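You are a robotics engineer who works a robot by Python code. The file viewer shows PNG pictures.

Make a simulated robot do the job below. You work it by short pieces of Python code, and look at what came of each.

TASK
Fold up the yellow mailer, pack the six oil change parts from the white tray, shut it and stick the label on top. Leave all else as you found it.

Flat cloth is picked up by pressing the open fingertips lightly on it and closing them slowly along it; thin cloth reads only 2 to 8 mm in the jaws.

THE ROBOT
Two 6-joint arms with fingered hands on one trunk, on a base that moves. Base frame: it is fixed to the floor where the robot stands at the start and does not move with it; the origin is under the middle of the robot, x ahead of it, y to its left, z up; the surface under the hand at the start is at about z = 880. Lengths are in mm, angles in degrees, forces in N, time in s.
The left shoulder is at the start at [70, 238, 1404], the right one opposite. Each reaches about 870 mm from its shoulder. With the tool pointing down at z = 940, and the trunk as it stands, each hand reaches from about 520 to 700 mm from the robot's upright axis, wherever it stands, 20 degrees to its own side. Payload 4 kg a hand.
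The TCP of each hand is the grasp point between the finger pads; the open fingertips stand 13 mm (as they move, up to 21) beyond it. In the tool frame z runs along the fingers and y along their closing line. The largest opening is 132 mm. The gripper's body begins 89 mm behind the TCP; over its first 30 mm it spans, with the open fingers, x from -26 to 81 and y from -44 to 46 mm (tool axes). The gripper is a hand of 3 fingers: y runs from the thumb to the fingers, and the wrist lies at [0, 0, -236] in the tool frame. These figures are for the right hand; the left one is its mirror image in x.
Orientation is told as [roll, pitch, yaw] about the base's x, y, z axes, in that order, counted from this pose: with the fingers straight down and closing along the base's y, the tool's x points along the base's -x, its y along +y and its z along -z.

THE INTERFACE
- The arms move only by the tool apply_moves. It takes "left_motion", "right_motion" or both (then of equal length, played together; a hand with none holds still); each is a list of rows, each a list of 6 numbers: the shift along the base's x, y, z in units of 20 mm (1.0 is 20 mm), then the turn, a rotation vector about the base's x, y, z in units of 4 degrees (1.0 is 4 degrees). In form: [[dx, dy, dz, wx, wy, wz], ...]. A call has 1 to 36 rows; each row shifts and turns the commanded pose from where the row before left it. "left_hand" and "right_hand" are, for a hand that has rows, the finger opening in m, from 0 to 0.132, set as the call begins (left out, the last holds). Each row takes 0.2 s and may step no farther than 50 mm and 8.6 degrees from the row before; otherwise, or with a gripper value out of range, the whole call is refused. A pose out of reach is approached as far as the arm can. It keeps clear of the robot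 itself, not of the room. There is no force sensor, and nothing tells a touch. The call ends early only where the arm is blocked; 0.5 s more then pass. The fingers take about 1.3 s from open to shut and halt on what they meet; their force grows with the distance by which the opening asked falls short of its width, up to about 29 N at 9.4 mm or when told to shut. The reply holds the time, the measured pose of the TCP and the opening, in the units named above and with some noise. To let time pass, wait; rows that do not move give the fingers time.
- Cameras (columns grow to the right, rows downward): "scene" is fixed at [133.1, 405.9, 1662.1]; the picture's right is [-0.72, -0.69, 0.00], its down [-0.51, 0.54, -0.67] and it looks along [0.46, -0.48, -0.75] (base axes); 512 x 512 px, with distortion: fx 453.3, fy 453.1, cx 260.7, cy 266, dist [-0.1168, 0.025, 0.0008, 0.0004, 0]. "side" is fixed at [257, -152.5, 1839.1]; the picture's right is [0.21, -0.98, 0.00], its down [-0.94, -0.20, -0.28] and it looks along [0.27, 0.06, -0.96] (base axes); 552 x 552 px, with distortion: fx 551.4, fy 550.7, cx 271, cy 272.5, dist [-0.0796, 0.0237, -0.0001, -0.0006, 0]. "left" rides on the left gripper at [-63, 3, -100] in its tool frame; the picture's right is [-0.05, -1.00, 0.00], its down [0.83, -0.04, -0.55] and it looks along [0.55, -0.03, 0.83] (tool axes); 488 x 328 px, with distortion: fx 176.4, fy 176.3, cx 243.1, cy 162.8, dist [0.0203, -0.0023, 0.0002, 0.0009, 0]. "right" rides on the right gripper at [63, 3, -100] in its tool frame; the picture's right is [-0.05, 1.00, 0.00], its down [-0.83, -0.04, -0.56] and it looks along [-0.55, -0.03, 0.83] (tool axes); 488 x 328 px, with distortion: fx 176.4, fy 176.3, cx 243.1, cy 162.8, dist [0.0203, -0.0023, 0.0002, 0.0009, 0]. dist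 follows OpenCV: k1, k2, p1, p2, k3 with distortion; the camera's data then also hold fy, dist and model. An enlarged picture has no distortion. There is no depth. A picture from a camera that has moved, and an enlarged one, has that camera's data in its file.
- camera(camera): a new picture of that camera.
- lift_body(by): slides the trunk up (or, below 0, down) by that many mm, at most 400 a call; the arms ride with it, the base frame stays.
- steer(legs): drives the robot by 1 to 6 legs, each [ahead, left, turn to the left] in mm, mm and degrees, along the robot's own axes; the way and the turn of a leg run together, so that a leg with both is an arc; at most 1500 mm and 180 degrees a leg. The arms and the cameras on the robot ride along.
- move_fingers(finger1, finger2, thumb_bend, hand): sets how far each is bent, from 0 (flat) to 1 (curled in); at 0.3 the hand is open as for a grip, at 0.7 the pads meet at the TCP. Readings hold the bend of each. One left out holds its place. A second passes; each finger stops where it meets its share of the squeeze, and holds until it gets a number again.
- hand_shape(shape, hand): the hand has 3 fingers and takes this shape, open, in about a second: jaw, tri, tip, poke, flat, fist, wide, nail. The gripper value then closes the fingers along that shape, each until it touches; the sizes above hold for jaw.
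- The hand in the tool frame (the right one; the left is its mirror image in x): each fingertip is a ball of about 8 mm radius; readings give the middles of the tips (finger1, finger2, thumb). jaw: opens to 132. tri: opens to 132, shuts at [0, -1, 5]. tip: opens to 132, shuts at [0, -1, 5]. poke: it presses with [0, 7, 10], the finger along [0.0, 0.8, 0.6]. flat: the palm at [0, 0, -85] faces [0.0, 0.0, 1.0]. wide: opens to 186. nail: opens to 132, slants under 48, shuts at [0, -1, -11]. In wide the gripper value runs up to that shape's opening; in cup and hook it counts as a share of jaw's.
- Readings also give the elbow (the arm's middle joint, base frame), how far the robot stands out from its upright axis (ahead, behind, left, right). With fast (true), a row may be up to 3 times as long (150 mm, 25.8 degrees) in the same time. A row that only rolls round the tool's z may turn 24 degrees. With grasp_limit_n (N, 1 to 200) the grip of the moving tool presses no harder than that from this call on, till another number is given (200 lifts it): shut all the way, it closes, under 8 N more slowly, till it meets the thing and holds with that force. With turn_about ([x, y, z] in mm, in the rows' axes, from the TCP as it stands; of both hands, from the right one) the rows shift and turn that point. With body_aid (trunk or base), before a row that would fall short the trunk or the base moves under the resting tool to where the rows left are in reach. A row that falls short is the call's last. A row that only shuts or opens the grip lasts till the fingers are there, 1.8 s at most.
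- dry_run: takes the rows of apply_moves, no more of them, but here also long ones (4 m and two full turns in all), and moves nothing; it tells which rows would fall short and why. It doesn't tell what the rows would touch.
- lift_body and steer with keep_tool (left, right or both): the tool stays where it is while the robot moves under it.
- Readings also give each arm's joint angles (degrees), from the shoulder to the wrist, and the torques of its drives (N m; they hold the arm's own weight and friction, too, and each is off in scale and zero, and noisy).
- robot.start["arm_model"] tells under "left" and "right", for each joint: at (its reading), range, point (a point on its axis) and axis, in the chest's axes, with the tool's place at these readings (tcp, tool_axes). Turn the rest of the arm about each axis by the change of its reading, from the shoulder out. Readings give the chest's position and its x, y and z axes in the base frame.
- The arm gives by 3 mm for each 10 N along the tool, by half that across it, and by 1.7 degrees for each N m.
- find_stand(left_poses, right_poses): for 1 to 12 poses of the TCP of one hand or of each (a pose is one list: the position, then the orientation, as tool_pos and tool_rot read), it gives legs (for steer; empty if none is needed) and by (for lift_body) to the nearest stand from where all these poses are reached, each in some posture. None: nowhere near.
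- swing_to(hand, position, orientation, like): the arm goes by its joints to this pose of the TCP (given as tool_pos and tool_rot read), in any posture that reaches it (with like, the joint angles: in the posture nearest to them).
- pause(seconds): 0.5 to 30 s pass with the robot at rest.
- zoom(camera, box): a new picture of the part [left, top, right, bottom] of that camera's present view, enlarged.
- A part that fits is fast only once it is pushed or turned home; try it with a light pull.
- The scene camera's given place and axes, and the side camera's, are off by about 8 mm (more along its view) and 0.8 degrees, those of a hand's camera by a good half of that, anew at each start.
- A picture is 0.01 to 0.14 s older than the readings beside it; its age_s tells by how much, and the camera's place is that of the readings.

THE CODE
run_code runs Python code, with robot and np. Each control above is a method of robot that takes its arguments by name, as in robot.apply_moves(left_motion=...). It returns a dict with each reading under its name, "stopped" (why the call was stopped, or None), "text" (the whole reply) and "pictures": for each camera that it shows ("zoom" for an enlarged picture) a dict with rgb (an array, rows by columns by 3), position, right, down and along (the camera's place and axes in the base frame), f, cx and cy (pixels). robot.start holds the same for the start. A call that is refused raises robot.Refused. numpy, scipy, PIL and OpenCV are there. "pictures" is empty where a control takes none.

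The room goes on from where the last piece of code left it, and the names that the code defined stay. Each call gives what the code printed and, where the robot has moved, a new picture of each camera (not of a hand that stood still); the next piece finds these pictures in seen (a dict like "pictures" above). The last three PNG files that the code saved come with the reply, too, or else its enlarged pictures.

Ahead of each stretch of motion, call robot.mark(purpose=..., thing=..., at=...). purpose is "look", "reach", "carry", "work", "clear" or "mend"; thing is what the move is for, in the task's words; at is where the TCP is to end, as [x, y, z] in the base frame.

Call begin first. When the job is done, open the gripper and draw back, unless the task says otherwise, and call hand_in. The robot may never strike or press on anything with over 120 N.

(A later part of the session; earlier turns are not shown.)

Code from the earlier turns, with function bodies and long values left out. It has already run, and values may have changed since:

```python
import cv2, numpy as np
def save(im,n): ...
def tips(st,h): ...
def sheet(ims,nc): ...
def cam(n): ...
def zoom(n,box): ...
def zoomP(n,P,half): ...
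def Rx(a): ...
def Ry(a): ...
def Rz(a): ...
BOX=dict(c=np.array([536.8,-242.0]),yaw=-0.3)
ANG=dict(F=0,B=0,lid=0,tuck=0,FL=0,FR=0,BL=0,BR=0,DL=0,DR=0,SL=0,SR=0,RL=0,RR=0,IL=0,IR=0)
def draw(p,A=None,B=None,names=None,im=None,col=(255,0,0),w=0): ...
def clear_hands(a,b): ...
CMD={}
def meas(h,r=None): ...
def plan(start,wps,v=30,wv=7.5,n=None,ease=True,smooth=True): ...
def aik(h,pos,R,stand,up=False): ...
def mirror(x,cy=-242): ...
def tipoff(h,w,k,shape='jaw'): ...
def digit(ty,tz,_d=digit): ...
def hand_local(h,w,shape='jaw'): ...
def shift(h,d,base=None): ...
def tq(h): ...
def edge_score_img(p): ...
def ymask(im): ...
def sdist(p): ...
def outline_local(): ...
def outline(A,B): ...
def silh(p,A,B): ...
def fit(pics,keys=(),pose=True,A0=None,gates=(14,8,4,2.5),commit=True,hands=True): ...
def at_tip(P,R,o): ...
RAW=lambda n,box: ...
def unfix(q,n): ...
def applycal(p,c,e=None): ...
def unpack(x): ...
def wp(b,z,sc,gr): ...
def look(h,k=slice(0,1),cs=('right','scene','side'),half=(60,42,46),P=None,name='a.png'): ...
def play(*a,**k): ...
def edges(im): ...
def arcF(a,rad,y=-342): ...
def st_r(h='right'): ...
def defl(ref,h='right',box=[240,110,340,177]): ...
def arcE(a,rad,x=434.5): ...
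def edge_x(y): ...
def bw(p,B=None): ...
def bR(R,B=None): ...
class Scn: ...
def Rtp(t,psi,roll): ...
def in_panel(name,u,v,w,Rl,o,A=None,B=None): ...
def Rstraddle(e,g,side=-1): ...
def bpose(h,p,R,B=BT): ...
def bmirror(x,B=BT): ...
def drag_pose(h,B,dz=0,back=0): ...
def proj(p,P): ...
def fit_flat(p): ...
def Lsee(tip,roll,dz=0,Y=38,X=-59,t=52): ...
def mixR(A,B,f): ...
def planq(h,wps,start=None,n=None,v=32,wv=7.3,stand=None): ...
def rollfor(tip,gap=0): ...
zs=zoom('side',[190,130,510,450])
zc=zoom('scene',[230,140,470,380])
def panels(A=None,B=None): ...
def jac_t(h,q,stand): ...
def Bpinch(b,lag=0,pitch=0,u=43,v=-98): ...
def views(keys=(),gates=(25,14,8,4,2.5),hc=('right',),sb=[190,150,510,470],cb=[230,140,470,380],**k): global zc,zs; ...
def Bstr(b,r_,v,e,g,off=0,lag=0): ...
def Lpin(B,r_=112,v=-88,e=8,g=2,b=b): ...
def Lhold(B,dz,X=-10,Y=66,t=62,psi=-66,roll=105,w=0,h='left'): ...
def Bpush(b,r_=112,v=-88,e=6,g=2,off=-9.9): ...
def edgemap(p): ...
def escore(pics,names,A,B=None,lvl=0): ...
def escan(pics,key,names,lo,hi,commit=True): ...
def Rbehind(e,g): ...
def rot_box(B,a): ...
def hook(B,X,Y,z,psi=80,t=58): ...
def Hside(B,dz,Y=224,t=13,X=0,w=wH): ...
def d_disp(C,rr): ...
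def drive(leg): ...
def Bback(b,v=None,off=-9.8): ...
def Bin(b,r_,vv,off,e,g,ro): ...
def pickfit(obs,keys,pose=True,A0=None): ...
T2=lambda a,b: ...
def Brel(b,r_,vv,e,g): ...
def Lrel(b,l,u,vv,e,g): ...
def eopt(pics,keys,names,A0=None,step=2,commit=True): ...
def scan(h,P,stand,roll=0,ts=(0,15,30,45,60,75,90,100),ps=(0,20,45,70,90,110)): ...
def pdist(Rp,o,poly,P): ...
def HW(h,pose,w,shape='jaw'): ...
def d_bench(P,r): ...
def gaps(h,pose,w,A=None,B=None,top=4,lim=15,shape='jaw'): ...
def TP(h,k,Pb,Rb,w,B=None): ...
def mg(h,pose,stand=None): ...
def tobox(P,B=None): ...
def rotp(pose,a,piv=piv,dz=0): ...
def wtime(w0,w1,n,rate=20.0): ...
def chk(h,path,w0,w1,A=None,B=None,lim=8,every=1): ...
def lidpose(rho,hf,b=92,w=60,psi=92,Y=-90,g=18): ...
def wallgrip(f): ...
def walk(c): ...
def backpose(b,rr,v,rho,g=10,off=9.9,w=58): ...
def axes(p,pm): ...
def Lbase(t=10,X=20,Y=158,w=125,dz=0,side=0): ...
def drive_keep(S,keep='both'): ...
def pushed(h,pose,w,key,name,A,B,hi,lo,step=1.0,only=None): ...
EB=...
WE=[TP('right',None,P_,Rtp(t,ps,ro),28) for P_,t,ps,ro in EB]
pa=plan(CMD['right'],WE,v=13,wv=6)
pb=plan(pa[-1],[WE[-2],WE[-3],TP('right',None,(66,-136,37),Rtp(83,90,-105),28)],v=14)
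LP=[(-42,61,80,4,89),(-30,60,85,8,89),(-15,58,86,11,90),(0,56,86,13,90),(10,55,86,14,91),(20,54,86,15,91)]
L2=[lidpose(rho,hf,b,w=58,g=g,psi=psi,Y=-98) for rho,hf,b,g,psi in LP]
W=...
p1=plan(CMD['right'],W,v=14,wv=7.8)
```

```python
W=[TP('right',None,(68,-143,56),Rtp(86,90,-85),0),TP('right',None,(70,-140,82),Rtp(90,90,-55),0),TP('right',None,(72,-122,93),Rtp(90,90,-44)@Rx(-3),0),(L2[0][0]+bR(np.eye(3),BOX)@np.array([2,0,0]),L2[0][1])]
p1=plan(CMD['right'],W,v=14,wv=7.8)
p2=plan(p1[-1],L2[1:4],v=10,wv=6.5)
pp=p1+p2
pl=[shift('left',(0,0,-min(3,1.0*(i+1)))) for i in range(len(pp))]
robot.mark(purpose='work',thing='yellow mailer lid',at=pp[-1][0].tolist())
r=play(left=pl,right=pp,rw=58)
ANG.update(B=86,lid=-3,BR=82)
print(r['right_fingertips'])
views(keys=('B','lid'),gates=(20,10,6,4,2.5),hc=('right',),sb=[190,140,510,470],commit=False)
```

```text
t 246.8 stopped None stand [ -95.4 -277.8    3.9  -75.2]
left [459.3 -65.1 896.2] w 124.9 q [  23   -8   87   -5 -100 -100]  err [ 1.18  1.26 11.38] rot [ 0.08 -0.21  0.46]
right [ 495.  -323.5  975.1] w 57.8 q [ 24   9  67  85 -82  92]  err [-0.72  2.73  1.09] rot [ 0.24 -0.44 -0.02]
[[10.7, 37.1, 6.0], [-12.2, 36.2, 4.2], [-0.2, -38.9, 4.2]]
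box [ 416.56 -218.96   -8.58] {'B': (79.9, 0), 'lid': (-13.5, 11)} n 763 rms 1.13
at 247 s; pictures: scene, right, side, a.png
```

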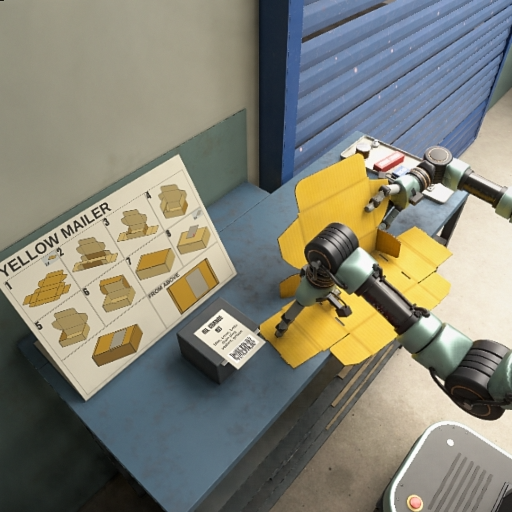

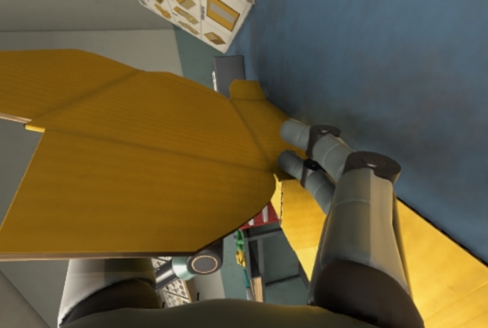

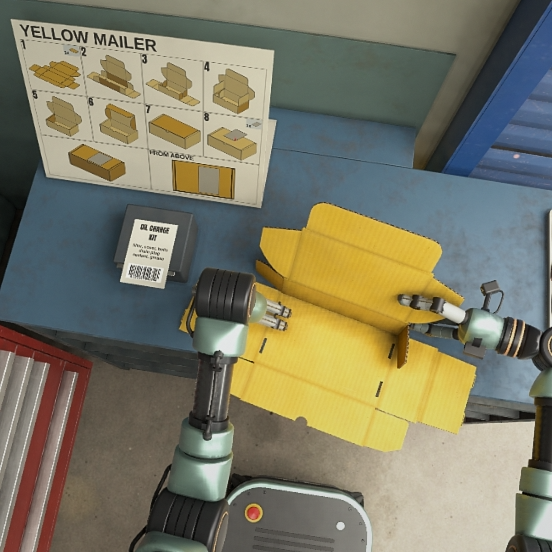

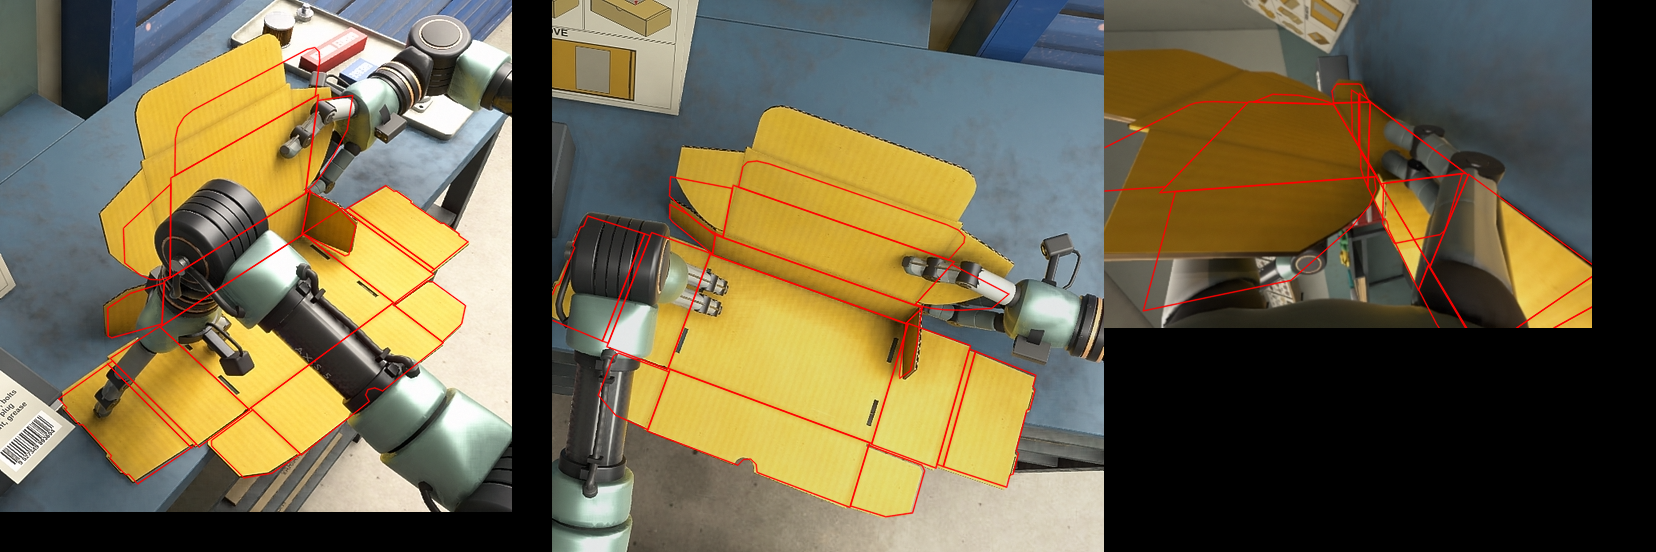

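```python
ANG.update(B=83,lid=-17)
print(eopt([zs,zc],('B','lid'),('lid','tuck','DL','DR','B','BR'),commit=True))
print(ANG['B'],ANG['lid'],gaps('right',meas('right'),58,None,None,6,40))
pm=meas('right'); Pc=pm[0]+pm[1]@np.array([0,-30,-35.])
za=zoomP('side',Pc,42); zb=zoomP('scene',Pc,40)
save(sheet([draw(za),draw(zb),draw(cam('right'))],3),'a.png')
```

```text
{'B': 83.4, 'lid': -17.8} 0.79
None
83.42341542243958 -17.839898824691772 [(-3.7, 'B', 'f2tip', 56, -95), (-2.9, 'BR', 'f2tip', -7, 50), (0.4, 'lid', 'thtip', 62, -78), (6.4, 'DR', 'th', 63, 81), (36.0, 'SR', 'f2', 4, 79), (36.4, 'base', 'f2', 79, -117)]
at 247 s; pictures: a.png
```

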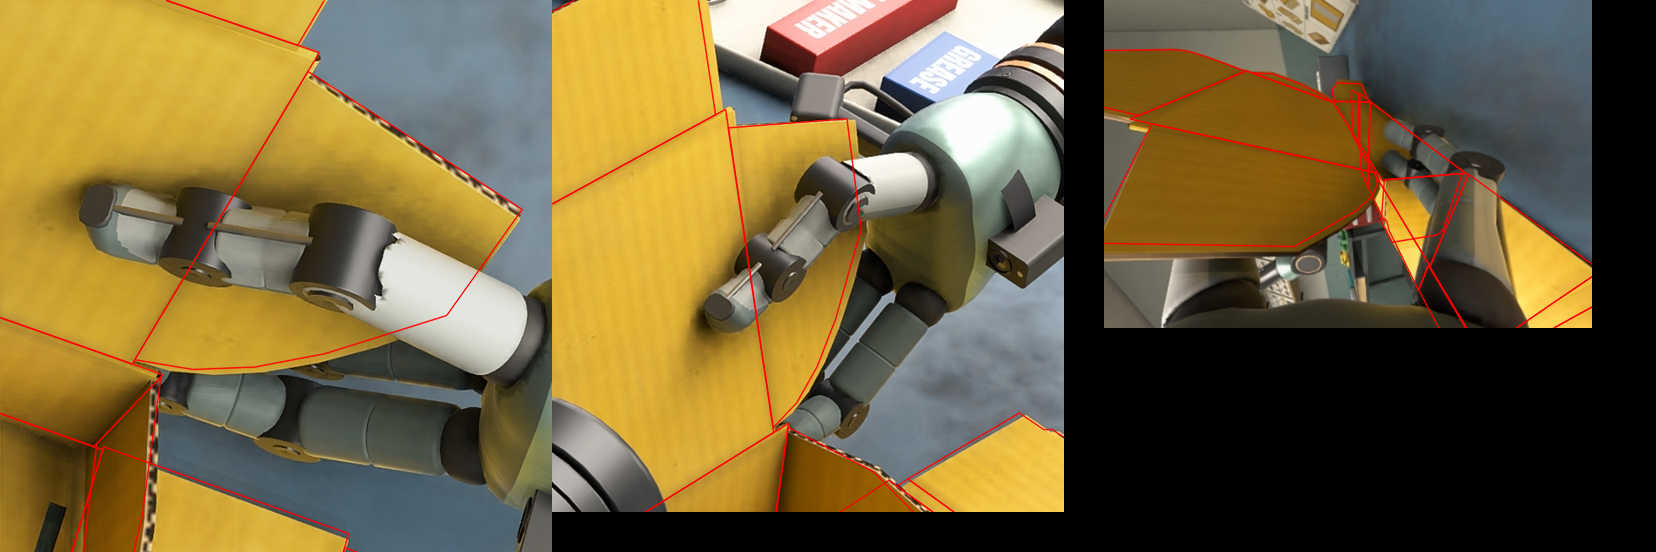

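```python
pk=lidpose(9,55,87,w=58,g=14,psi=91,Y=-98)
print(pushed('right',pk,58,'lid','lid',{**ANG,'B':83},BOX,-80,60,only=('th',)))
pa=plan(CMD['right'],[pk],n=3)
W=[lidpose(-12,58,88,w=58,g=11,psi=90,Y=-98),lidpose(-34,59,88,w=58,g=6,psi=89,Y=-99)]
pb=plan(pk,W,v=10,wv=7)
W=[TP('right',None,(68,-128,93),Rtp(90,90,-42)@Rx(-3),0),TP('right',None,(58,-165,88),Rtp(90,88,-52),0)]
pc=plan(pb[-1],W,v=18)
chk('right',pc,58,58,{**ANG,'B':82,'lid':-5},lim=10)
robot.mark(purpose='work',thing='yellow mailer lid',at=pk[0].tolist())
r=play(right=pa+pb,quiet=True)
robot.mark(purpose='clear',thing='yellow mailer lid',at=pc[-1][0].tolist())
r=play(right=pc)
ANG.update(B=81,lid=-6,BR=80)
views(keys=None,hc=('right',),sb=[190,140,510,470])
print(eopt([zs,zc],('B','lid'),('lid','tuck','DL','DR','B','BR'),commit=True))
save(sheet([draw(zc),draw(zs),draw(cam('right'))],3),'a.png')
```

```text
(-28.0, 'thtip', 61, -79)
0 [  68 -106   96] 58 (34, [16, 11, 72, 97, -78, 53]) [(-4.4, 'B', 'f2tip', 58, -105), (-2.1, 'BR', 'f2tip', -6, 58), (2.0, 'lid', 'f2tip', -9, -105)]
1 [  68 -120   94] 58 (35, [16, 13, 69, 100, -80, 47]) [(1.1, 'B', 'f2tip', 57, -117), (1.1, 'BR', 'f2tip', -7, 57), (8.4, 'DR', 'f2tip', 15, -10)]
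2 [  68 -133   92] 58 (33, [17, 14, 67, 102, -82, 41]) []
3 [  65 -146   91] 58 (32, [16, 15, 66, 105, -82, 36]) []
4 [  61 -159   89] 58 (31, [16, 17, 66, 107, -83, 32]) []
5 [  58 -165   88] 58 (31, [15, 17, 66, 108, -84, 30]) []
t 251.0 stopped None stand [ -95.5 -277.8    3.9  -75.8]
left [459.4 -65.4 896.4] w 125.5 q [  23   -8   86   -4 -100 -100]  err [ 1.28  0.96 11.58] rot [-0.03 -0.3   0.34]
right [ 450.2 -388.8  969.6] w 57.6 q [ 15  17  66 108 -83  30]  err [-2.11  2.9   1.4 ] rot [ 0.27 -0.25 -0.43]
{'B': 82.9, 'lid': -6.2} 0.82
None
at 251 s; pictures: scene, right, side, a.png
```

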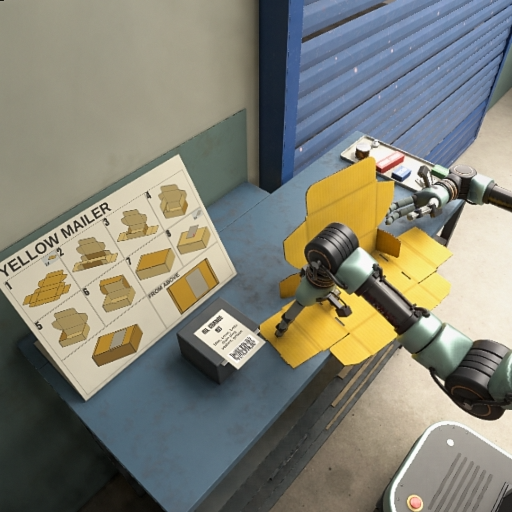

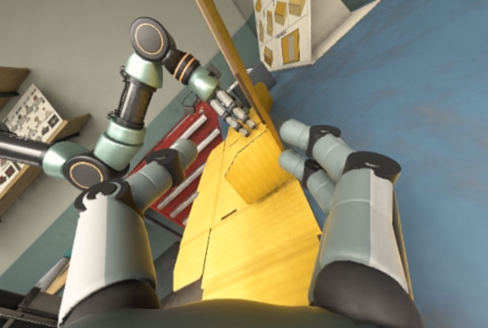

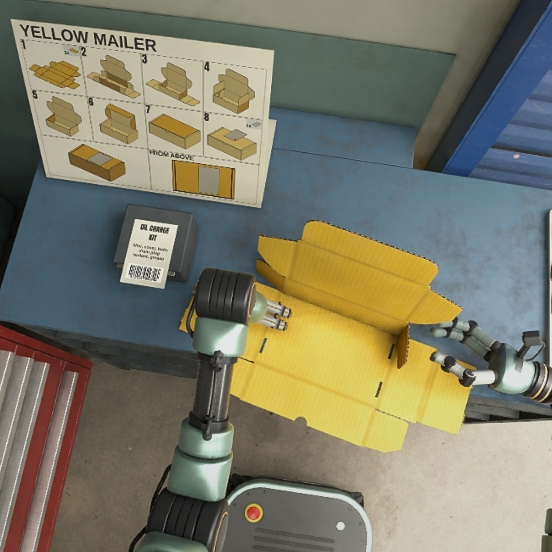

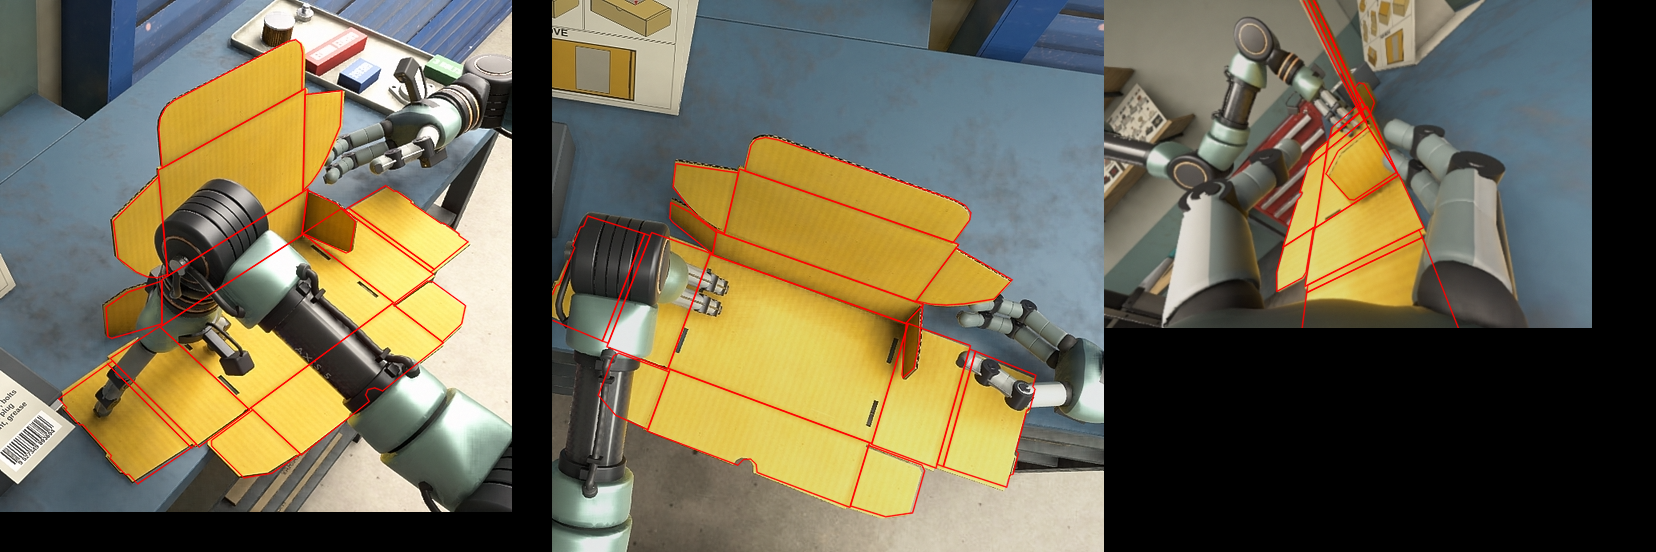

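```python
def frontpose(a,rr,Y,t,psi,roll=-90,w=28,gap=0.0,k=('f1','f2')):
    ar=np.radians(a); u=np.array([-np.cos(ar),0,np.sin(ar)]); nn=np.array([-np.sin(ar),0,-np.cos(ar)])
    Rb=Rtp(t,psi,roll); R=bR(Rb,BOX); o=np.mean([tipoff('right',w,x) for x in k],0)
    Rp,oo,poly=panels({**ANG,'F':a},BOX)['F']
    for off in np.arange(70,0,-0.25):
        pose=(bw(np.array([-66.5,Y,1.25])+rr*u+off*nn,BOX)-R@o,R)
        P,r_,N=HW('right',pose,w); d,L=pdist(Rp,oo,poly,P)
        if (d-r_-1.25).min()<=gap: break
    return pose
FP=[(0,54,-62,97,66,-90,28,7),(15,53,-60,95,66),(35,52,-58,92,66),(60,48,-56,88,66),(85,45,-54,82,68),(105,50,-52,74,72),(125,57,-50,64,78),(140,61,-50,57,83),(150,63,-50,54,86)]
WF=[frontpose(*x) for x in FP]
for x,p in zip(FP,WF):
    A_={**ANG,'F':x[0],'FR':-35 if x[0]>135 else 0,'FL':-35 if x[0]>135 else 0}
    print(x,np.round(tobox(p[0])),mg('right',p),gaps('right',p,28,A_,None,5,16),clear_hands(('left',*meas('left'),125),('right',*p,28)),[g for g in gaps('left',meas('left'),125,A_,None,6,25) if g[1] in ('F','FL')])
```

```text
(0, 54, -62, 97, 66, -90, 28, 7) [-143.  -57.  -28.] (9, [-22, -6, 78, 112, -64, -43]) [(6.9, 'F', 'f1tip', 54, 63), (9.5, 'FR', 'f1', 5, -54)] ('f1tip-f1tip', 184.4) []
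(15, 53, -60, 95, 66) [-146.  -55.   -8.] (6, [-25, -7, 87, 107, -62, -37]) [(-0.1, 'F', 'f1', 48, 83), (2.9, 'FR', 'f1', 3, -55)] ('f1-f1tip', 182.1) []
(35, 52, -58, 92, 66) [-146.  -53.   10.] (3, [-28, -8, 95, 100, -59, -29]) [(-0.2, 'F', 'f1', 52, 81), (3.6, 'FR', 'f1', 0, -57)] ('f1-f1tip', 177.9) []
(60, 48, -56, 88, 66) [-135.  -51.   30.] (0, [-29, -9, 102, 90, -57, -19]) [(-0.0, 'F', 'f1', 54, 78), (4.7, 'FR', 'f1', -1, -59)] ('f1-f1tip', 168.1) []
(85, 45, -54, 82, 68) [-115.  -50.   45.] (1, [-27, -9, 108, 78, -58, -5]) [(-0.1, 'F', 'f1', 58, 74), (5.4, 'FR', 'f1', -5, -63)] ('f1-f1tip', 154.8) []
(105, 50, -52, 74, 72) [-98. -49.  57.] (2, [-22, -9, 113, 64, -65, 9]) [(-0.1, 'F', 'f2', 46, 76), (5.2, 'FR', 'f2', -4, -53)] ('f1-f1tip', 144.2) []
(125, 57, -50, 64, 78) [-76. -50.  63.] (2, [-12, -8, 114, 51, -77, 20]) [(-0.1, 'F', 'f2', 61, 74), (9.0, 'FR', 'f2', -8, -71)] ('f1-f1tip', 132.0) [(14.8, 'F', 'f1', 88, -100), (17.8, 'FL', 'f1', -10, 88)]
(140, 61, -50, 57, 83) [-56. -51.  59.] (4, [-4, -8, 110, 46, -86, 22]) [(-0.2, 'F', 'f2', 71, 73)] ('f1-f1tip', 123.1) [(5.7, 'F', 'f1', 83, -94), (12.8, 'FL', 'f1', -11, 87)]
(150, 63, -50, 54, 86) [-44. -52.  51.] (5, [0, -7, 106, 44, -89, 21]) [(-0.1, 'F', 'f2tip', 57, 57), (13.9, 'BR', 'f2', 76, 61)] ('f1-f1tip', 118.4) [(1.3, 'F', 'f1', 78, -89), (11.8, 'FL', 'f1', -15, 81)]
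at 251 s; pictures: none, as the robot has not moved
```

```python
FP=[(0,54,-72,97,70,-90,28,7),(15,53,-71,95,71),(35,52,-70,92,72),(60,47,-68,88,73),(85,44,-66,82,75),(105,46,-63,74,78),(125,49,-60,64,82),(140,53,-58,57,86),(151,57,-57,53,88)]
WF=[frontpose(*x) for x in FP]
# left: pivot about its front fingertip
Lc=CMD['left']; tpL=Lc[0]+Lc[1]@((tipoff('left',125,'f1')+tipoff('left',125,'th'))/2)
Rr=bR(Ry(6),BOX)@bR(np.eye(3),BOX).T
Lnew=(tpL+Rr@(Lc[0]-tpL),Rr@Lc[1]); Lm=(Lnew[0]+np.array([0,0,11.5]),Lnew[1])
print(Rz(-BOX['yaw'])@Lnew[1][:,2],mg('left',Lnew),[np.round(tobox(Lm[0]+Lm[1]@tipoff('left',125,k)),1) for k in ('f1','f2','th')],gaps('left',Lm,125,None,None,7,30))
for x,p in zip(FP,WF):
    A_={**ANG,'F':x[0],'FR':-35 if x[0]>135 else 0,'FL':-35 if x[0]>135 else 0}
    print(x,np.round(tobox(p[0])),mg('right',p),gaps('right',p,28,A_,None,5,16),[g for g in gaps('left',Lm,125,A_,None,6,25) if g[1] in ('F','FL')])
W=[TP('right',None,(-20,-185,85),Rtp(90,84,-70),0),TP('right',None,(-140,-195,55),Rtp(93,76,-88),0),TP('right',None,(-188,-170,-5),Rtp(96,71,-90),0),TP('right',None,(-180,-112,-30),Rtp(97,70,-90),0),WF[0]]
p1=plan(CMD['right'],W,v=32,wv=7.8)
chk('right',p1,58,28,lim=18)
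```

```text
[ 0.07 -0.01 -1.  ] (7, [27, -8, 79, -6, -102, -100]) [array([ 8.2, 87. , 10.9]), array([32.2, 87. , 12.6]), array([ 20. , 229. ,   9.8])] [(-1.4, 'IL', 'thtip', 39, -19), (-0.3, 'base', 'f1tip', 8, 86), (1.1, 'bench', 'thtip'), (18.0, 'SL', 'f1tip', -26, -8), (25.5, 'B', 'f2tip', 7, 87)]
(0, 54, -72, 97, 70, -90, 28, 7) [-143.  -69.  -28.] (16, [-20, -3, 77, 112, -67, -40]) [(6.9, 'F', 'f1tip', 54, 73), (9.3, 'FR', 'f1', 0, -47)] []
(15, 53, -71, 95, 71) [-147.  -68.   -9.] (16, [-23, -3, 86, 107, -65, -33]) [(-0.1, 'F', 'f1', 46, 94), (1.9, 'FR', 'f1', -1, -48)] []
(35, 52, -70, 92, 72) [-147.  -68.    9.] (15, [-25, -3, 93, 101, -64, -26]) [(-0.0, 'F', 'f1', 50, 92), (1.9, 'FR', 'f1', 12, -53)] []
(60, 47, -68, 88, 73) [-137.  -66.   28.] (16, [-26, -3, 101, 93, -62, -16]) [(-0.1, 'F', 'f1', 52, 89), (1.3, 'FR', 'f1', 9, -55)] []
(85, 44, -66, 82, 75) [-118.  -65.   44.] (17, [-23, -2, 106, 82, -63, -4]) [(-0.1, 'F', 'f1', 57, 85), (0.9, 'FR', 'f1', 5, -61)] []
(105, 46, -63, 74, 78) [-102.  -63.   53.] (17, [-19, -3, 111, 69, -69, 9]) [(-0.0, 'F', 'f2', 42, 86), (1.7, 'FR', 'f2', 5, -50)] []
(125, 49, -60, 64, 82) [-81. -61.  57.] (13, [-11, -4, 112, 56, -79, 18]) [(-0.2, 'F', 'f2', 54, 83), (5.0, 'FR', 'f2', 0, -66)] [(19.4, 'F', 'f1', 92, -99), (22.4, 'FL', 'f1', -11, 92)]
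(140, 53, -58, 57, 86) [-62. -60.  54.] (10, [-4, -5, 110, 49, -87, 20]) [(-0.2, 'F', 'f2', 64, 80), (10.2, 'FR', 'f2', 9, -77)] [(8.7, 'F', 'f1', 86, -93), (15.7, 'FL', 'f1', -18, 86)]
(151, 57, -57, 53, 88) [-48. -60.  48.] (8, [0, -6, 106, 45, -90, 20]) [(-0.2, 'F', 'f2tip', 52, 64), (11.2, 'BR', 'f2', 80, 58)] [(1.7, 'F', 'f1', 80, -88), (13.9, 'FL', 'f1', -15, 83)]
0 [  45 -169   88] 42 (33, [11, 18, 70, 109, -82, 27]) []
1 [  19 -177   87] 28 (36, [5, 20, 78, 112, -79, 22]) []
2 [  -7 -183   86] 28 (39, [-1, 22, 84, 114, -75, 16]) []
3 [ -34 -187   84] 28 (43, [-8, 24, 90, 116, -72, 9]) []
4 [ -62 -190   80] 28 (44, [-14, 25, 94, 119, -68, 3]) []
5 [ -91 -193   73] 28 (42, [-20, 25, 98, 122, -65, -5]) []
6 [-117 -194   65] 28 (40, [-26, 24, 100, 124, -64, -14]) []
7 [-139 -195   56] 28 (36, [-29, 23, 100, 126, -63, -22]) []
8 [-159 -192   39] 28 (34, [-32, 20, 98, 126, -64, -28]) []
9 [-178 -184   16] 28 (33, [-33, 16, 94, 126, -67, -34]) []
10 [-188 -171   -4] 28 (33, [-32, 12, 89, 125, -68, -39]) []
11 [-187 -149  -19] 28 (30, [-30, 8, 85, 122, -70, -41]) []
12 [-183 -122  -29] 28 (26, [-27, 3, 82, 118, -70, -42]) [(16.3, 'FR', 'f1', 37, -84)]
13 [-173  -99  -30] 28 (23, [-25, 0, 80, 116, -69, -42]) [(11.2, 'FR', 'f1', 15, -74), (13.5, 'F', 'f1tip', 81, 111)]
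14 [-155  -78  -29] 28 (18, [-22, -2, 78, 113, -68, -40]) [(8.0, 'F', 'f1tip', 66, 83), (9.3, 'FR', 'f1', -5, -56)]
15 [-143  -69  -28] 28 (16, [-20, -3, 77, 112, -67, -40]) [(6.9, 'F', 'f1tip', 54, 73), (9.3, 'FR', 'f1', 0, -47)]
at 251 s; pictures: none, as the robot has not moved
```

```python
pl=plan(CMD['left'],[Lnew],n=6); pl=pl+[pl[-1]]*(len(p1)-6)
robot.mark(purpose='reach',thing='yellow mailer front wall',at=p1[-1][0].tolist())
r=play(left=pl,right=p1,rw=28)
p2=plan(CMD['right'],WF[1:6],v=13,wv=6)
robot.mark(purpose='work',thing='yellow mailer front wall',at=p2[-1][0].tolist())
r=play(right=p2)
ANG.update(F=103)
views(keys=(),gates=(6,4,2.5),hc=('right',),sb=[190,140,510,470],commit=False)
print(r['right_fingertips'])
```

```text
t 255.1 stopped None stand [ -95.5 -277.8    3.9  -75.2]
left [461.1 -65.  897.2] w 126.0 q [  28   -8   80   -6 -104  -99]  err [ 2.41  1.44 12.94] rot [ 0.13 -0.52  0.35]
right [ 262.2 -264.9  853. ] w 29.3 q [-20  -4  77 111 -68 -40]  err [-3.92  3.9   0.89] rot [-0.05 -0.09  0.27]
t 257.6 stopped None stand [ -95.4 -277.9    3.9  -75.3]
left [464.3 -66.  904. ] w 126.4 q [  29   -6   79    0 -105  -98]  err [ 5.61  0.44 19.74] rot [-3.96 -0.33  1.34]
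right [ 304.2 -269.4  929.4] w 29.6 q [-19  -3 110  70 -68   9]  err [-3.91 -0.79 -4.28] rot [ 0.6   0.7  -0.54]
box [ 413.5  -224.12   -6.52] {} n 90 rms 1.34
[[11.9, 21.9, 4.6], [-11.7, 21.2, 4.9], [-0.3, -22.8, 4.0]]
at 258 s; pictures: scene, right, left, side, a.png
```

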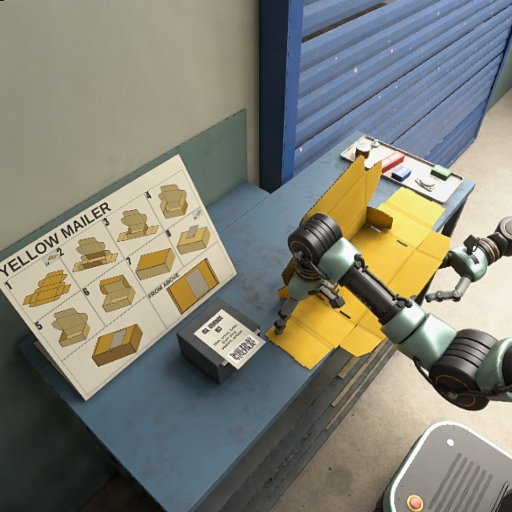

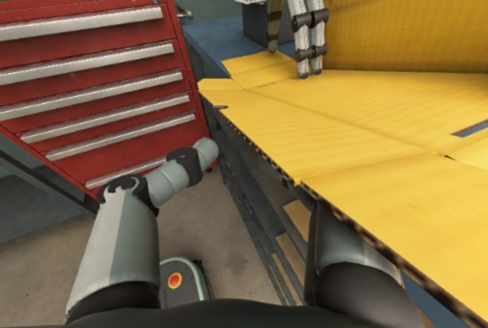

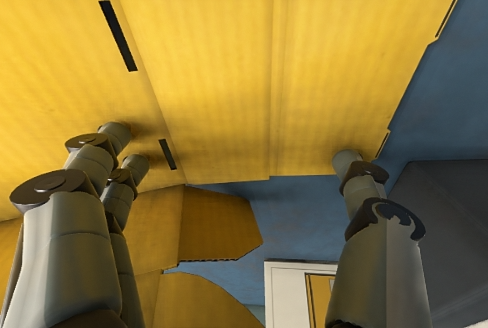

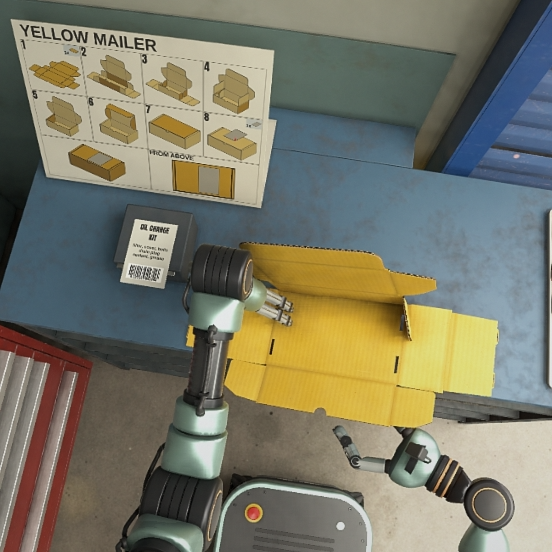

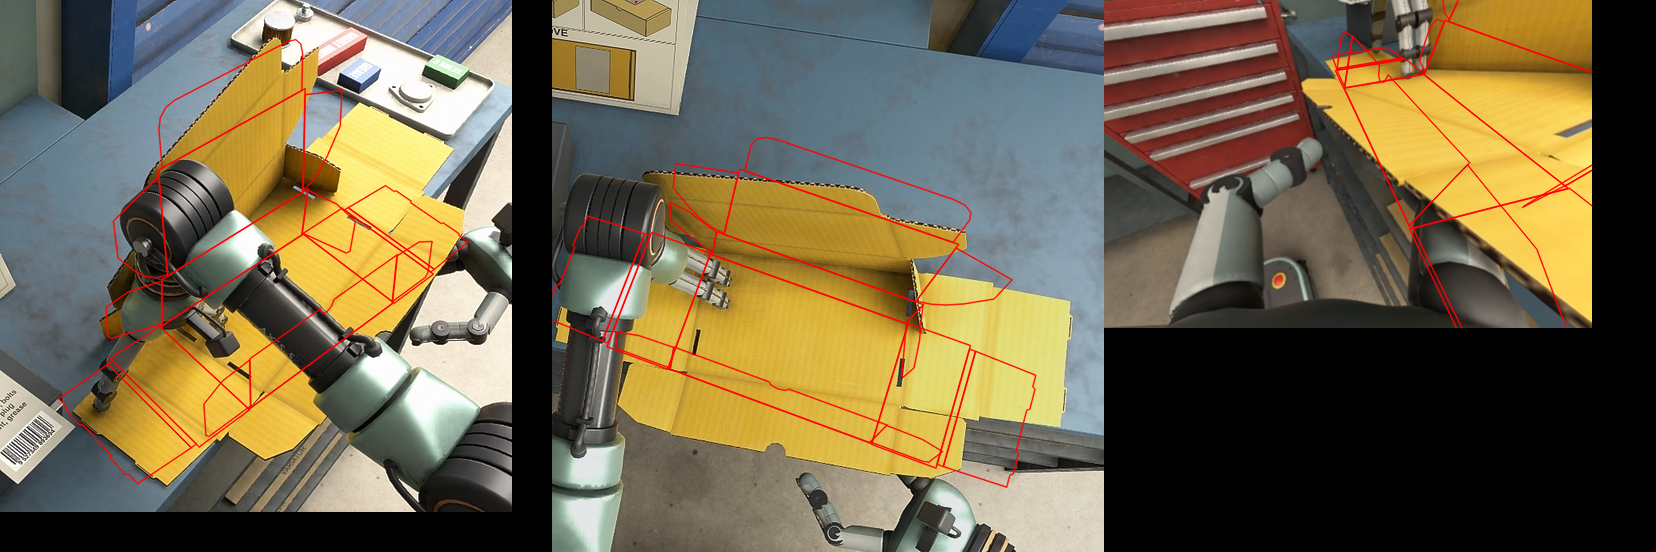

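```python
print(tq('left'),tq('right'),r['left_fingertips'])
BOXs=dict(BOX); ANGs=dict(ANG)
BOX.update(c=np.array([432.,-205.]),yaw=6); ANG.update(F=3,roll=-14,up=28,SL=14,pitch=0)
zs=zoom('side',[170,170,510,510])
print(pickfit([(zs,'base',66.5,-113.2,(0,0))][:0]+[(zs,'F',58,0,((319-170)*552/340,(407-170)*552/340)),(zs,'IR',66.8,60.7,((497-170)*552/340,(321-170)*552/340)),(zs,'IR',66.8,-60.7,((492-170)*552/340,(396-170)*552/340))],(),pose=True))
views(keys=('F','roll','pitch','up','SL','B','lid'),gates=(30,20,14,8,4,2.5),hc=('right','left'),sb=[170,170,510,510])
T=tips(r,'right'); PP=panels(ANG,BOX); Rp,o,poly=PP['F']; print((T-o)@Rp); print(gaps('right',meas('right'),28,None,None,5,20))
Rp,o,poly=PP['base']; print((tips(r,'left')-o)@Rp)
```

```text
[-4.01  0.02 -3.56 -1.19 -1.72 -0.76] [12.67 -7.08 13.37  1.97  1.56 -0.4 ] [[-11.8, 75.7, 3.8], [11.4, 71.1, 5.2], [0.3, -71.6, 4.0]]
[ 436.7 -232.2    0.9] {} res 7.8
None
box [ 435.1  -224.4     1.68] {'F': (14.2, 89), 'roll': (-14.4, 0), 'pitch': (1.1, 0), 'up': (39.1, 0), 'SL': (11.4, 8), 'B': (88.9, 16), 'lid': (1.0, 3)} n 631 rms 1.04
[[ 42.67  46.23  -2.01]
 [ 40.68  45.68 -25.53]
 [ 83.11  30.89 -18.63]]
[(-11.7, 'F', 'f1', 39, 99), (-10.7, 'FR', 'f1', 2, -47)]
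[[ 11.42  85.28   4.06]
 [ 35.07  86.61   3.95]
 [ 44.07 227.42  28.02]]
at 258 s; pictures: a.png
```

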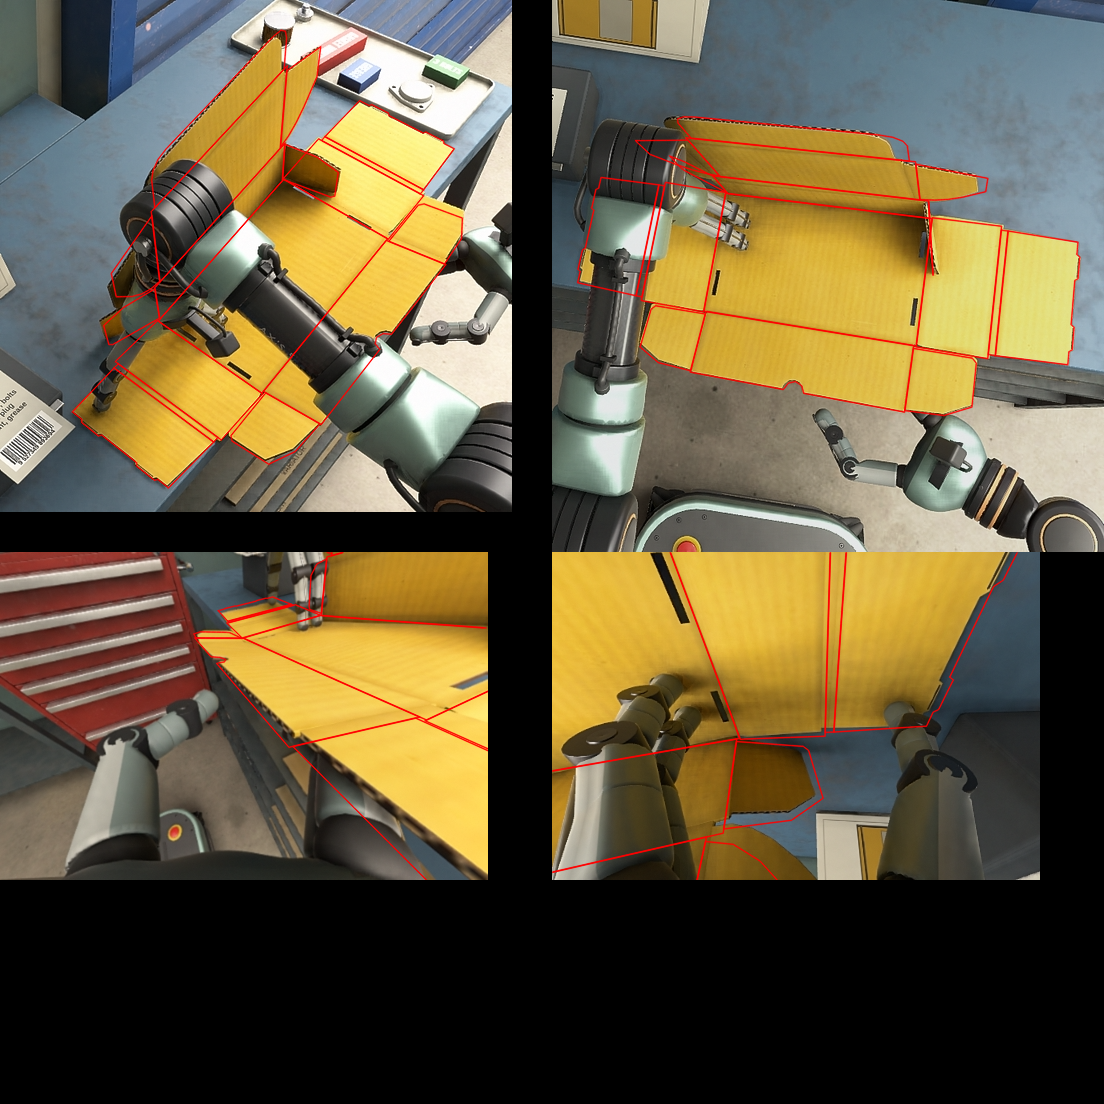

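```python
pb=plan(CMD['right'],[WF[4],WF[3],WF[2],(WF[1][0]+np.array([4,0,0]),WF[1][1]),(WF[0][0]+np.array([8,0,0]),WF[0][1])],v=16,wv=6.5)
robot.mark(purpose='mend',thing='yellow mailer front wall',at=pb[-1][0].tolist())
r=play(right=pb)
ANG.update(ANGs); ANG.update(F=8,roll=0,pitch=0,up=0,SL=0); BOX.update(c=np.array([430.,-224.]),yaw=-1)
views(keys=('F','B','lid'),gates=(30,20,14,8,4,2.5),hc=('right','left'),sb=[170,170,510,510])
print([np.round(tobox(t),1) for t in tips(r,'left')])
```

```text
t 260.3 stopped None stand [ -95.4 -277.8    3.9  -75.3]
left [460.2 -67.2 896.4] w 124.3 q [  28   -8   79   -5 -104  -99]  err [ 1.51 -0.76 12.14] rot [-0.25 -0.37  0.32]
right [ 273.8 -266.6  850.7] w 28.3 q [-18  -4  76 111 -67 -40]  err [-0.32  2.2  -1.41] rot [-0.06 -0.32  0.26]
box [ 426.06 -226.62   -1.37] {'F': (2.5, 56), 'B': (81.3, 4), 'lid': (-2.8, 5)} n 738 rms 1.0
[array([12. , 93.7, 10.5]), array([35.4, 89.5, 13.6]), array([ 38.1, 233.5,  10.7])]
at 260 s; pictures: scene, right, left, side, a.png
```

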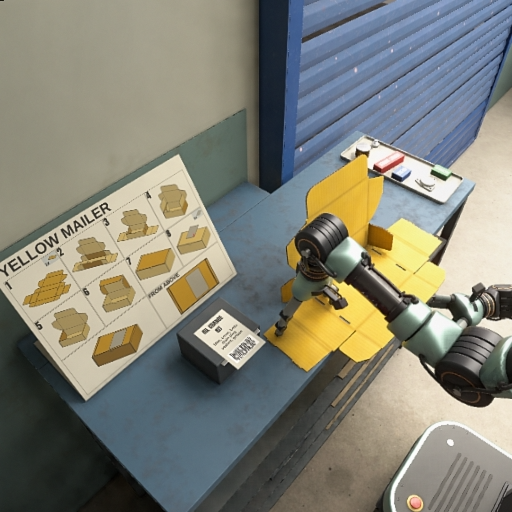

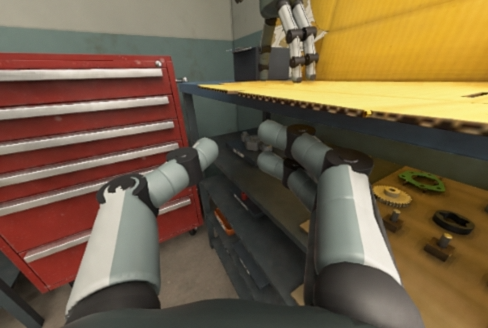

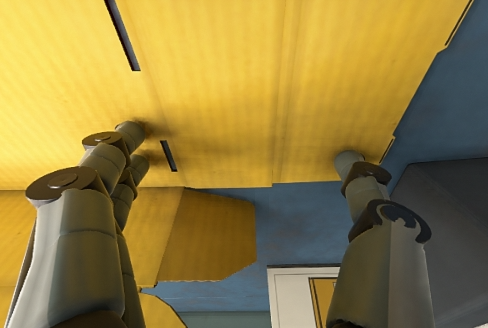

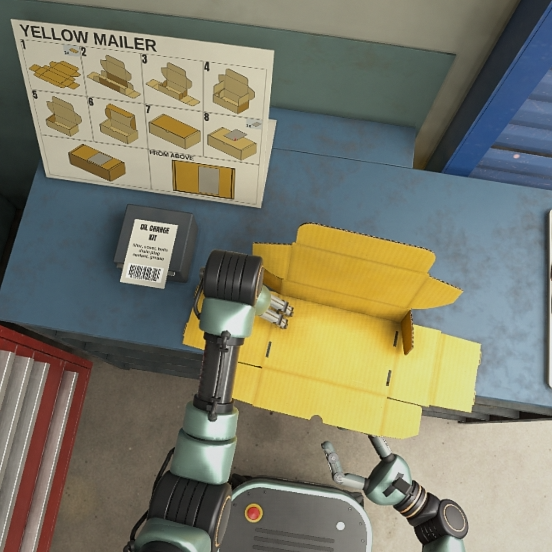

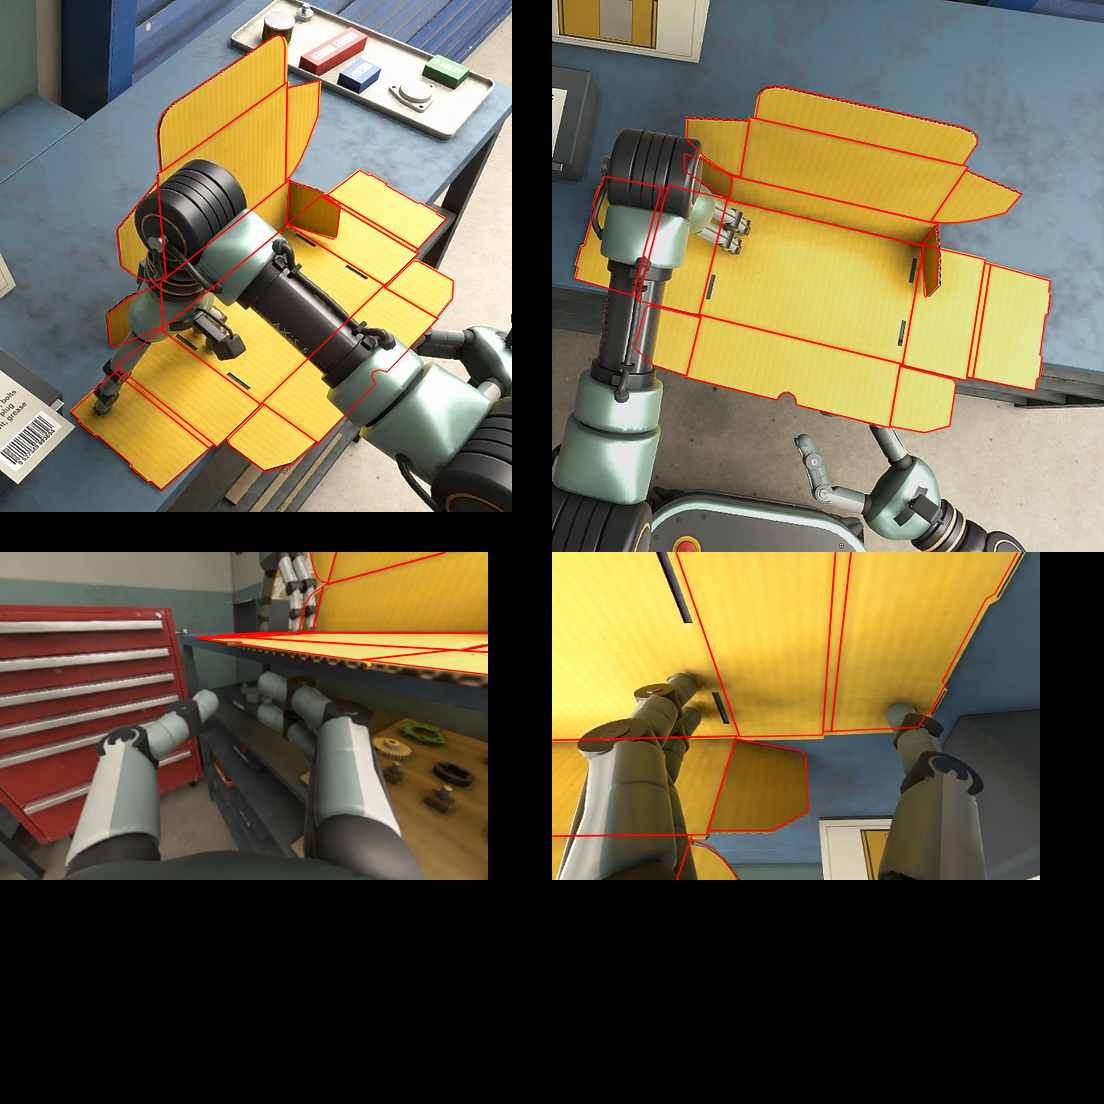

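```python
ANG.update(F=2,B=82,lid=-4)
def frontpose(a,rr,Y,t,psi,roll=-90,w=28,gap=0.0):
    """contact sphere is put at radius rr"""
    ar=np.radians(a); u=np.array([-np.cos(ar),0,np.sin(ar)]); nn=np.array([-np.sin(ar),0,-np.cos(ar)])
    Rb=Rtp(t,psi,roll); S,N=hand_local('right',w); m=np.array([n[:2] in('f1','f2','th') for n in N])&(S[:,2]>-50)
    C=S[m,:3]@Rb.T; rad=S[m,3]; tipf=Rb@tipoff('right',w,'f1')
    ok=(Y+(C-tipf)[:,1])>-109
    d=C@nn-rad; d[~ok]=1e9; i=d.argmin()
    Pc=np.array([-66.5,0,1.25])+rr*u+(rad[i]+1.25+gap)*nn
    pos=Pc-C[i]; pos[1]=Y-tipf[1]
    return (bw(pos,BOX),bR(Rb,BOX))
FP=[(2,61,-52,102,76,-90,28,6),(14,61,-52,100,77,-86),(35,60,-52,95,78,-76),(60,58,-54,87,80,-62),(85,56,-56,78,82,-46),(105,55,-60,69,84,-33),(125,54,-63,60,86,-19),(140,54,-65,54,88,-9),(151,54,-66,50,90,-2)]
WF=[frontpose(*x) for x in FP]
Lp=Lbase(t=6,X=24,Y=124,w=132)
FR_=[TP('right',None,(-110,-140,38),Rtp(80,90,-90),28),TP('right',None,(-58,-80,36),Rtp(83,90,-80),28)]
res=[]
for bx in range(-150,-59,15):
    for by in range(-350,-249,10):
      for hd in (0,4,8,12):
        for dz in (-110,-76,-40):
            S=(bx,by,hd,dz); a=aik('left',*Lp,S); m=a[0][1] if a else -99
            for p in WF[::-1]+FR_:
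                if m<1: break
                a=aik('right',*p,S); m=min(m,a[0][1] if a else -99)
            res.append((round(m,1),S))
res.sort(reverse=True); print(res[:10]); print([x for x in res if x[1][3]==-76 and x[1][2]==4][:6])
S=[x for x in res if x[1][3]==-76 and x[1][2]==4][0][1]
print(mg('left',Lp,S),gaps('left',Lp,132,None,None,6,30))
for x,p in zip(FP,WF):
    A_={**ANG,'F':x[0],'FR':-35 if x[0]>135 else 0,'FL':-35 if x[0]>135 else 0}
    print(x,np.round(tobox(p[0])),mg('right',p,S),gaps('right',p,28,A_,None,5,16),[g for g in gaps('left',Lp,132,A_,None,6,25) if g[1] in ('F','FL')],clear_hands(('left',*Lp,132),('right',*p,28)))
```

```text
[(9.9, (-150, -330, 8, -76)), (9.7, (-150, -270, 0, -76)), (9.7, (-150, -350, 12, -40)), (9.5, (-150, -300, 4, -76)), (9.5, (-150, -330, 8, -110)), (9.4, (-150, -300, 4, -110)), (9.3, (-150, -270, 0, -110)), (9.3, (-150, -330, 8, -40)), (8.2, (-150, -320, 8, -40)), (8.0, (-150, -350, 12, -76))]
[(9.5, (-150, -300, 4, -76)), (6.5, (-150, -290, 4, -76)), (6.5, (-150, -310, 4, -76)), (6.1, (-135, -300, 4, -76)), (3.6, (-135, -310, 4, -76)), (3.6, (-150, -280, 4, -76))]
(9, [35, -10, 67, -8, -97, -91]) [(-0.4, 'IL', 'thtip', 9, -23), (-0.4, 'base', 'f1tip', 12, 49), (2.1, 'bench', 'thtip'), (3.2, 'RL', 'thtip', 15, -23), (8.5, 'SL', 'thtip', 85, -23), (22.0, 'B', 'f2tip', 7, 49)]
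(2, 61, -52, 102, 76, -90, 28, 6) [-150.  -49.  -25.] (18, [1, -2, 54, 110, -80, -39]) [(6.0, 'F', 'f1tip', 61, 52), (13.5, 'FR', 'f1', -7, -51)] [] ('f1tip-f1tip', 157.2)
(14, 61, -52, 100, 77, -86) [-164.  -50.   -2.] (19, [-5, -2, 68, 106, -78, -27]) [(-0.0, 'F', 'f1', 61, 72), (5.8, 'FR', 'f1', -7, -61)] [] ('f1tip-f2tip', 166.1)
(35, 60, -52, 95, 78, -76) [-160.  -51.   25.] (20, [-8, -1, 81, 99, -75, -6]) [(-0.0, 'F', 'f1', 59, 72), (4.1, 'FR', 'f1', -7, -59)] [] ('f1-f1tip', 161.0)
(60, 58, -54, 87, 80, -62) [-143.  -54.   53.] (22, [-7, 0, 91, 88, -74, 23]) [(-0.0, 'F', 'f1', 58, 105), (0.9, 'FR', 'f1', -5, -58)] [] ('f1-f1tip', 149.9)
(85, 56, -56, 78, 82, -46) [-118.  -56.   68.] (22, [-2, 0, 96, 77, -78, 50]) [(-0.0, 'F', 'f1', 56, 108), (0.2, 'FR', 'f1', -2, -56)] [] ('f1-f1tip', 135.0)
(105, 55, -60, 69, 84, -33) [-92. -58.  77.] (21, [4, -1, 97, 66, -84, 71]) [(-0.0, 'F', 'f1', 55, 82), (0.6, 'FR', 'f1', 2, -61)] [] ('f1-f1tip', 124.8)
(125, 54, -63, 60, 86, -19) [-67. -57.  74.] (14, [11, -3, 94, 56, -90, 88]) [(0.0, 'F', 'f1', 53, 86), (5.2, 'FR', 'f1', 5, -63)] [(21.2, 'F', 'f1', 92, -67)] ('f1-f1tip', 115.3)
(140, 54, -65, 54, 88, -9) [-49. -56.  67.] (10, [16, -5, 89, 49, -93, 98]) [(-0.0, 'F', 'f1', 53, 89), (1.6, 'FR', 'f1', 18, -62)] [(11.0, 'F', 'f1', 87, -61)] ('f1-thtip', 102.6)
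(151, 54, -66, 50, 90, -2) [-38. -55.  59.] (10, [20, -6, 85, 44, -95, 103]) [(-0.0, 'F', 'f1', 53, 90), (3.9, 'FR', 'f1', 19, -61)] [(4.8, 'F', 'f1', 82, -55)] ('f1-thtip', 92.9)
at 260 s; pictures: none, as the robot has not moved
```

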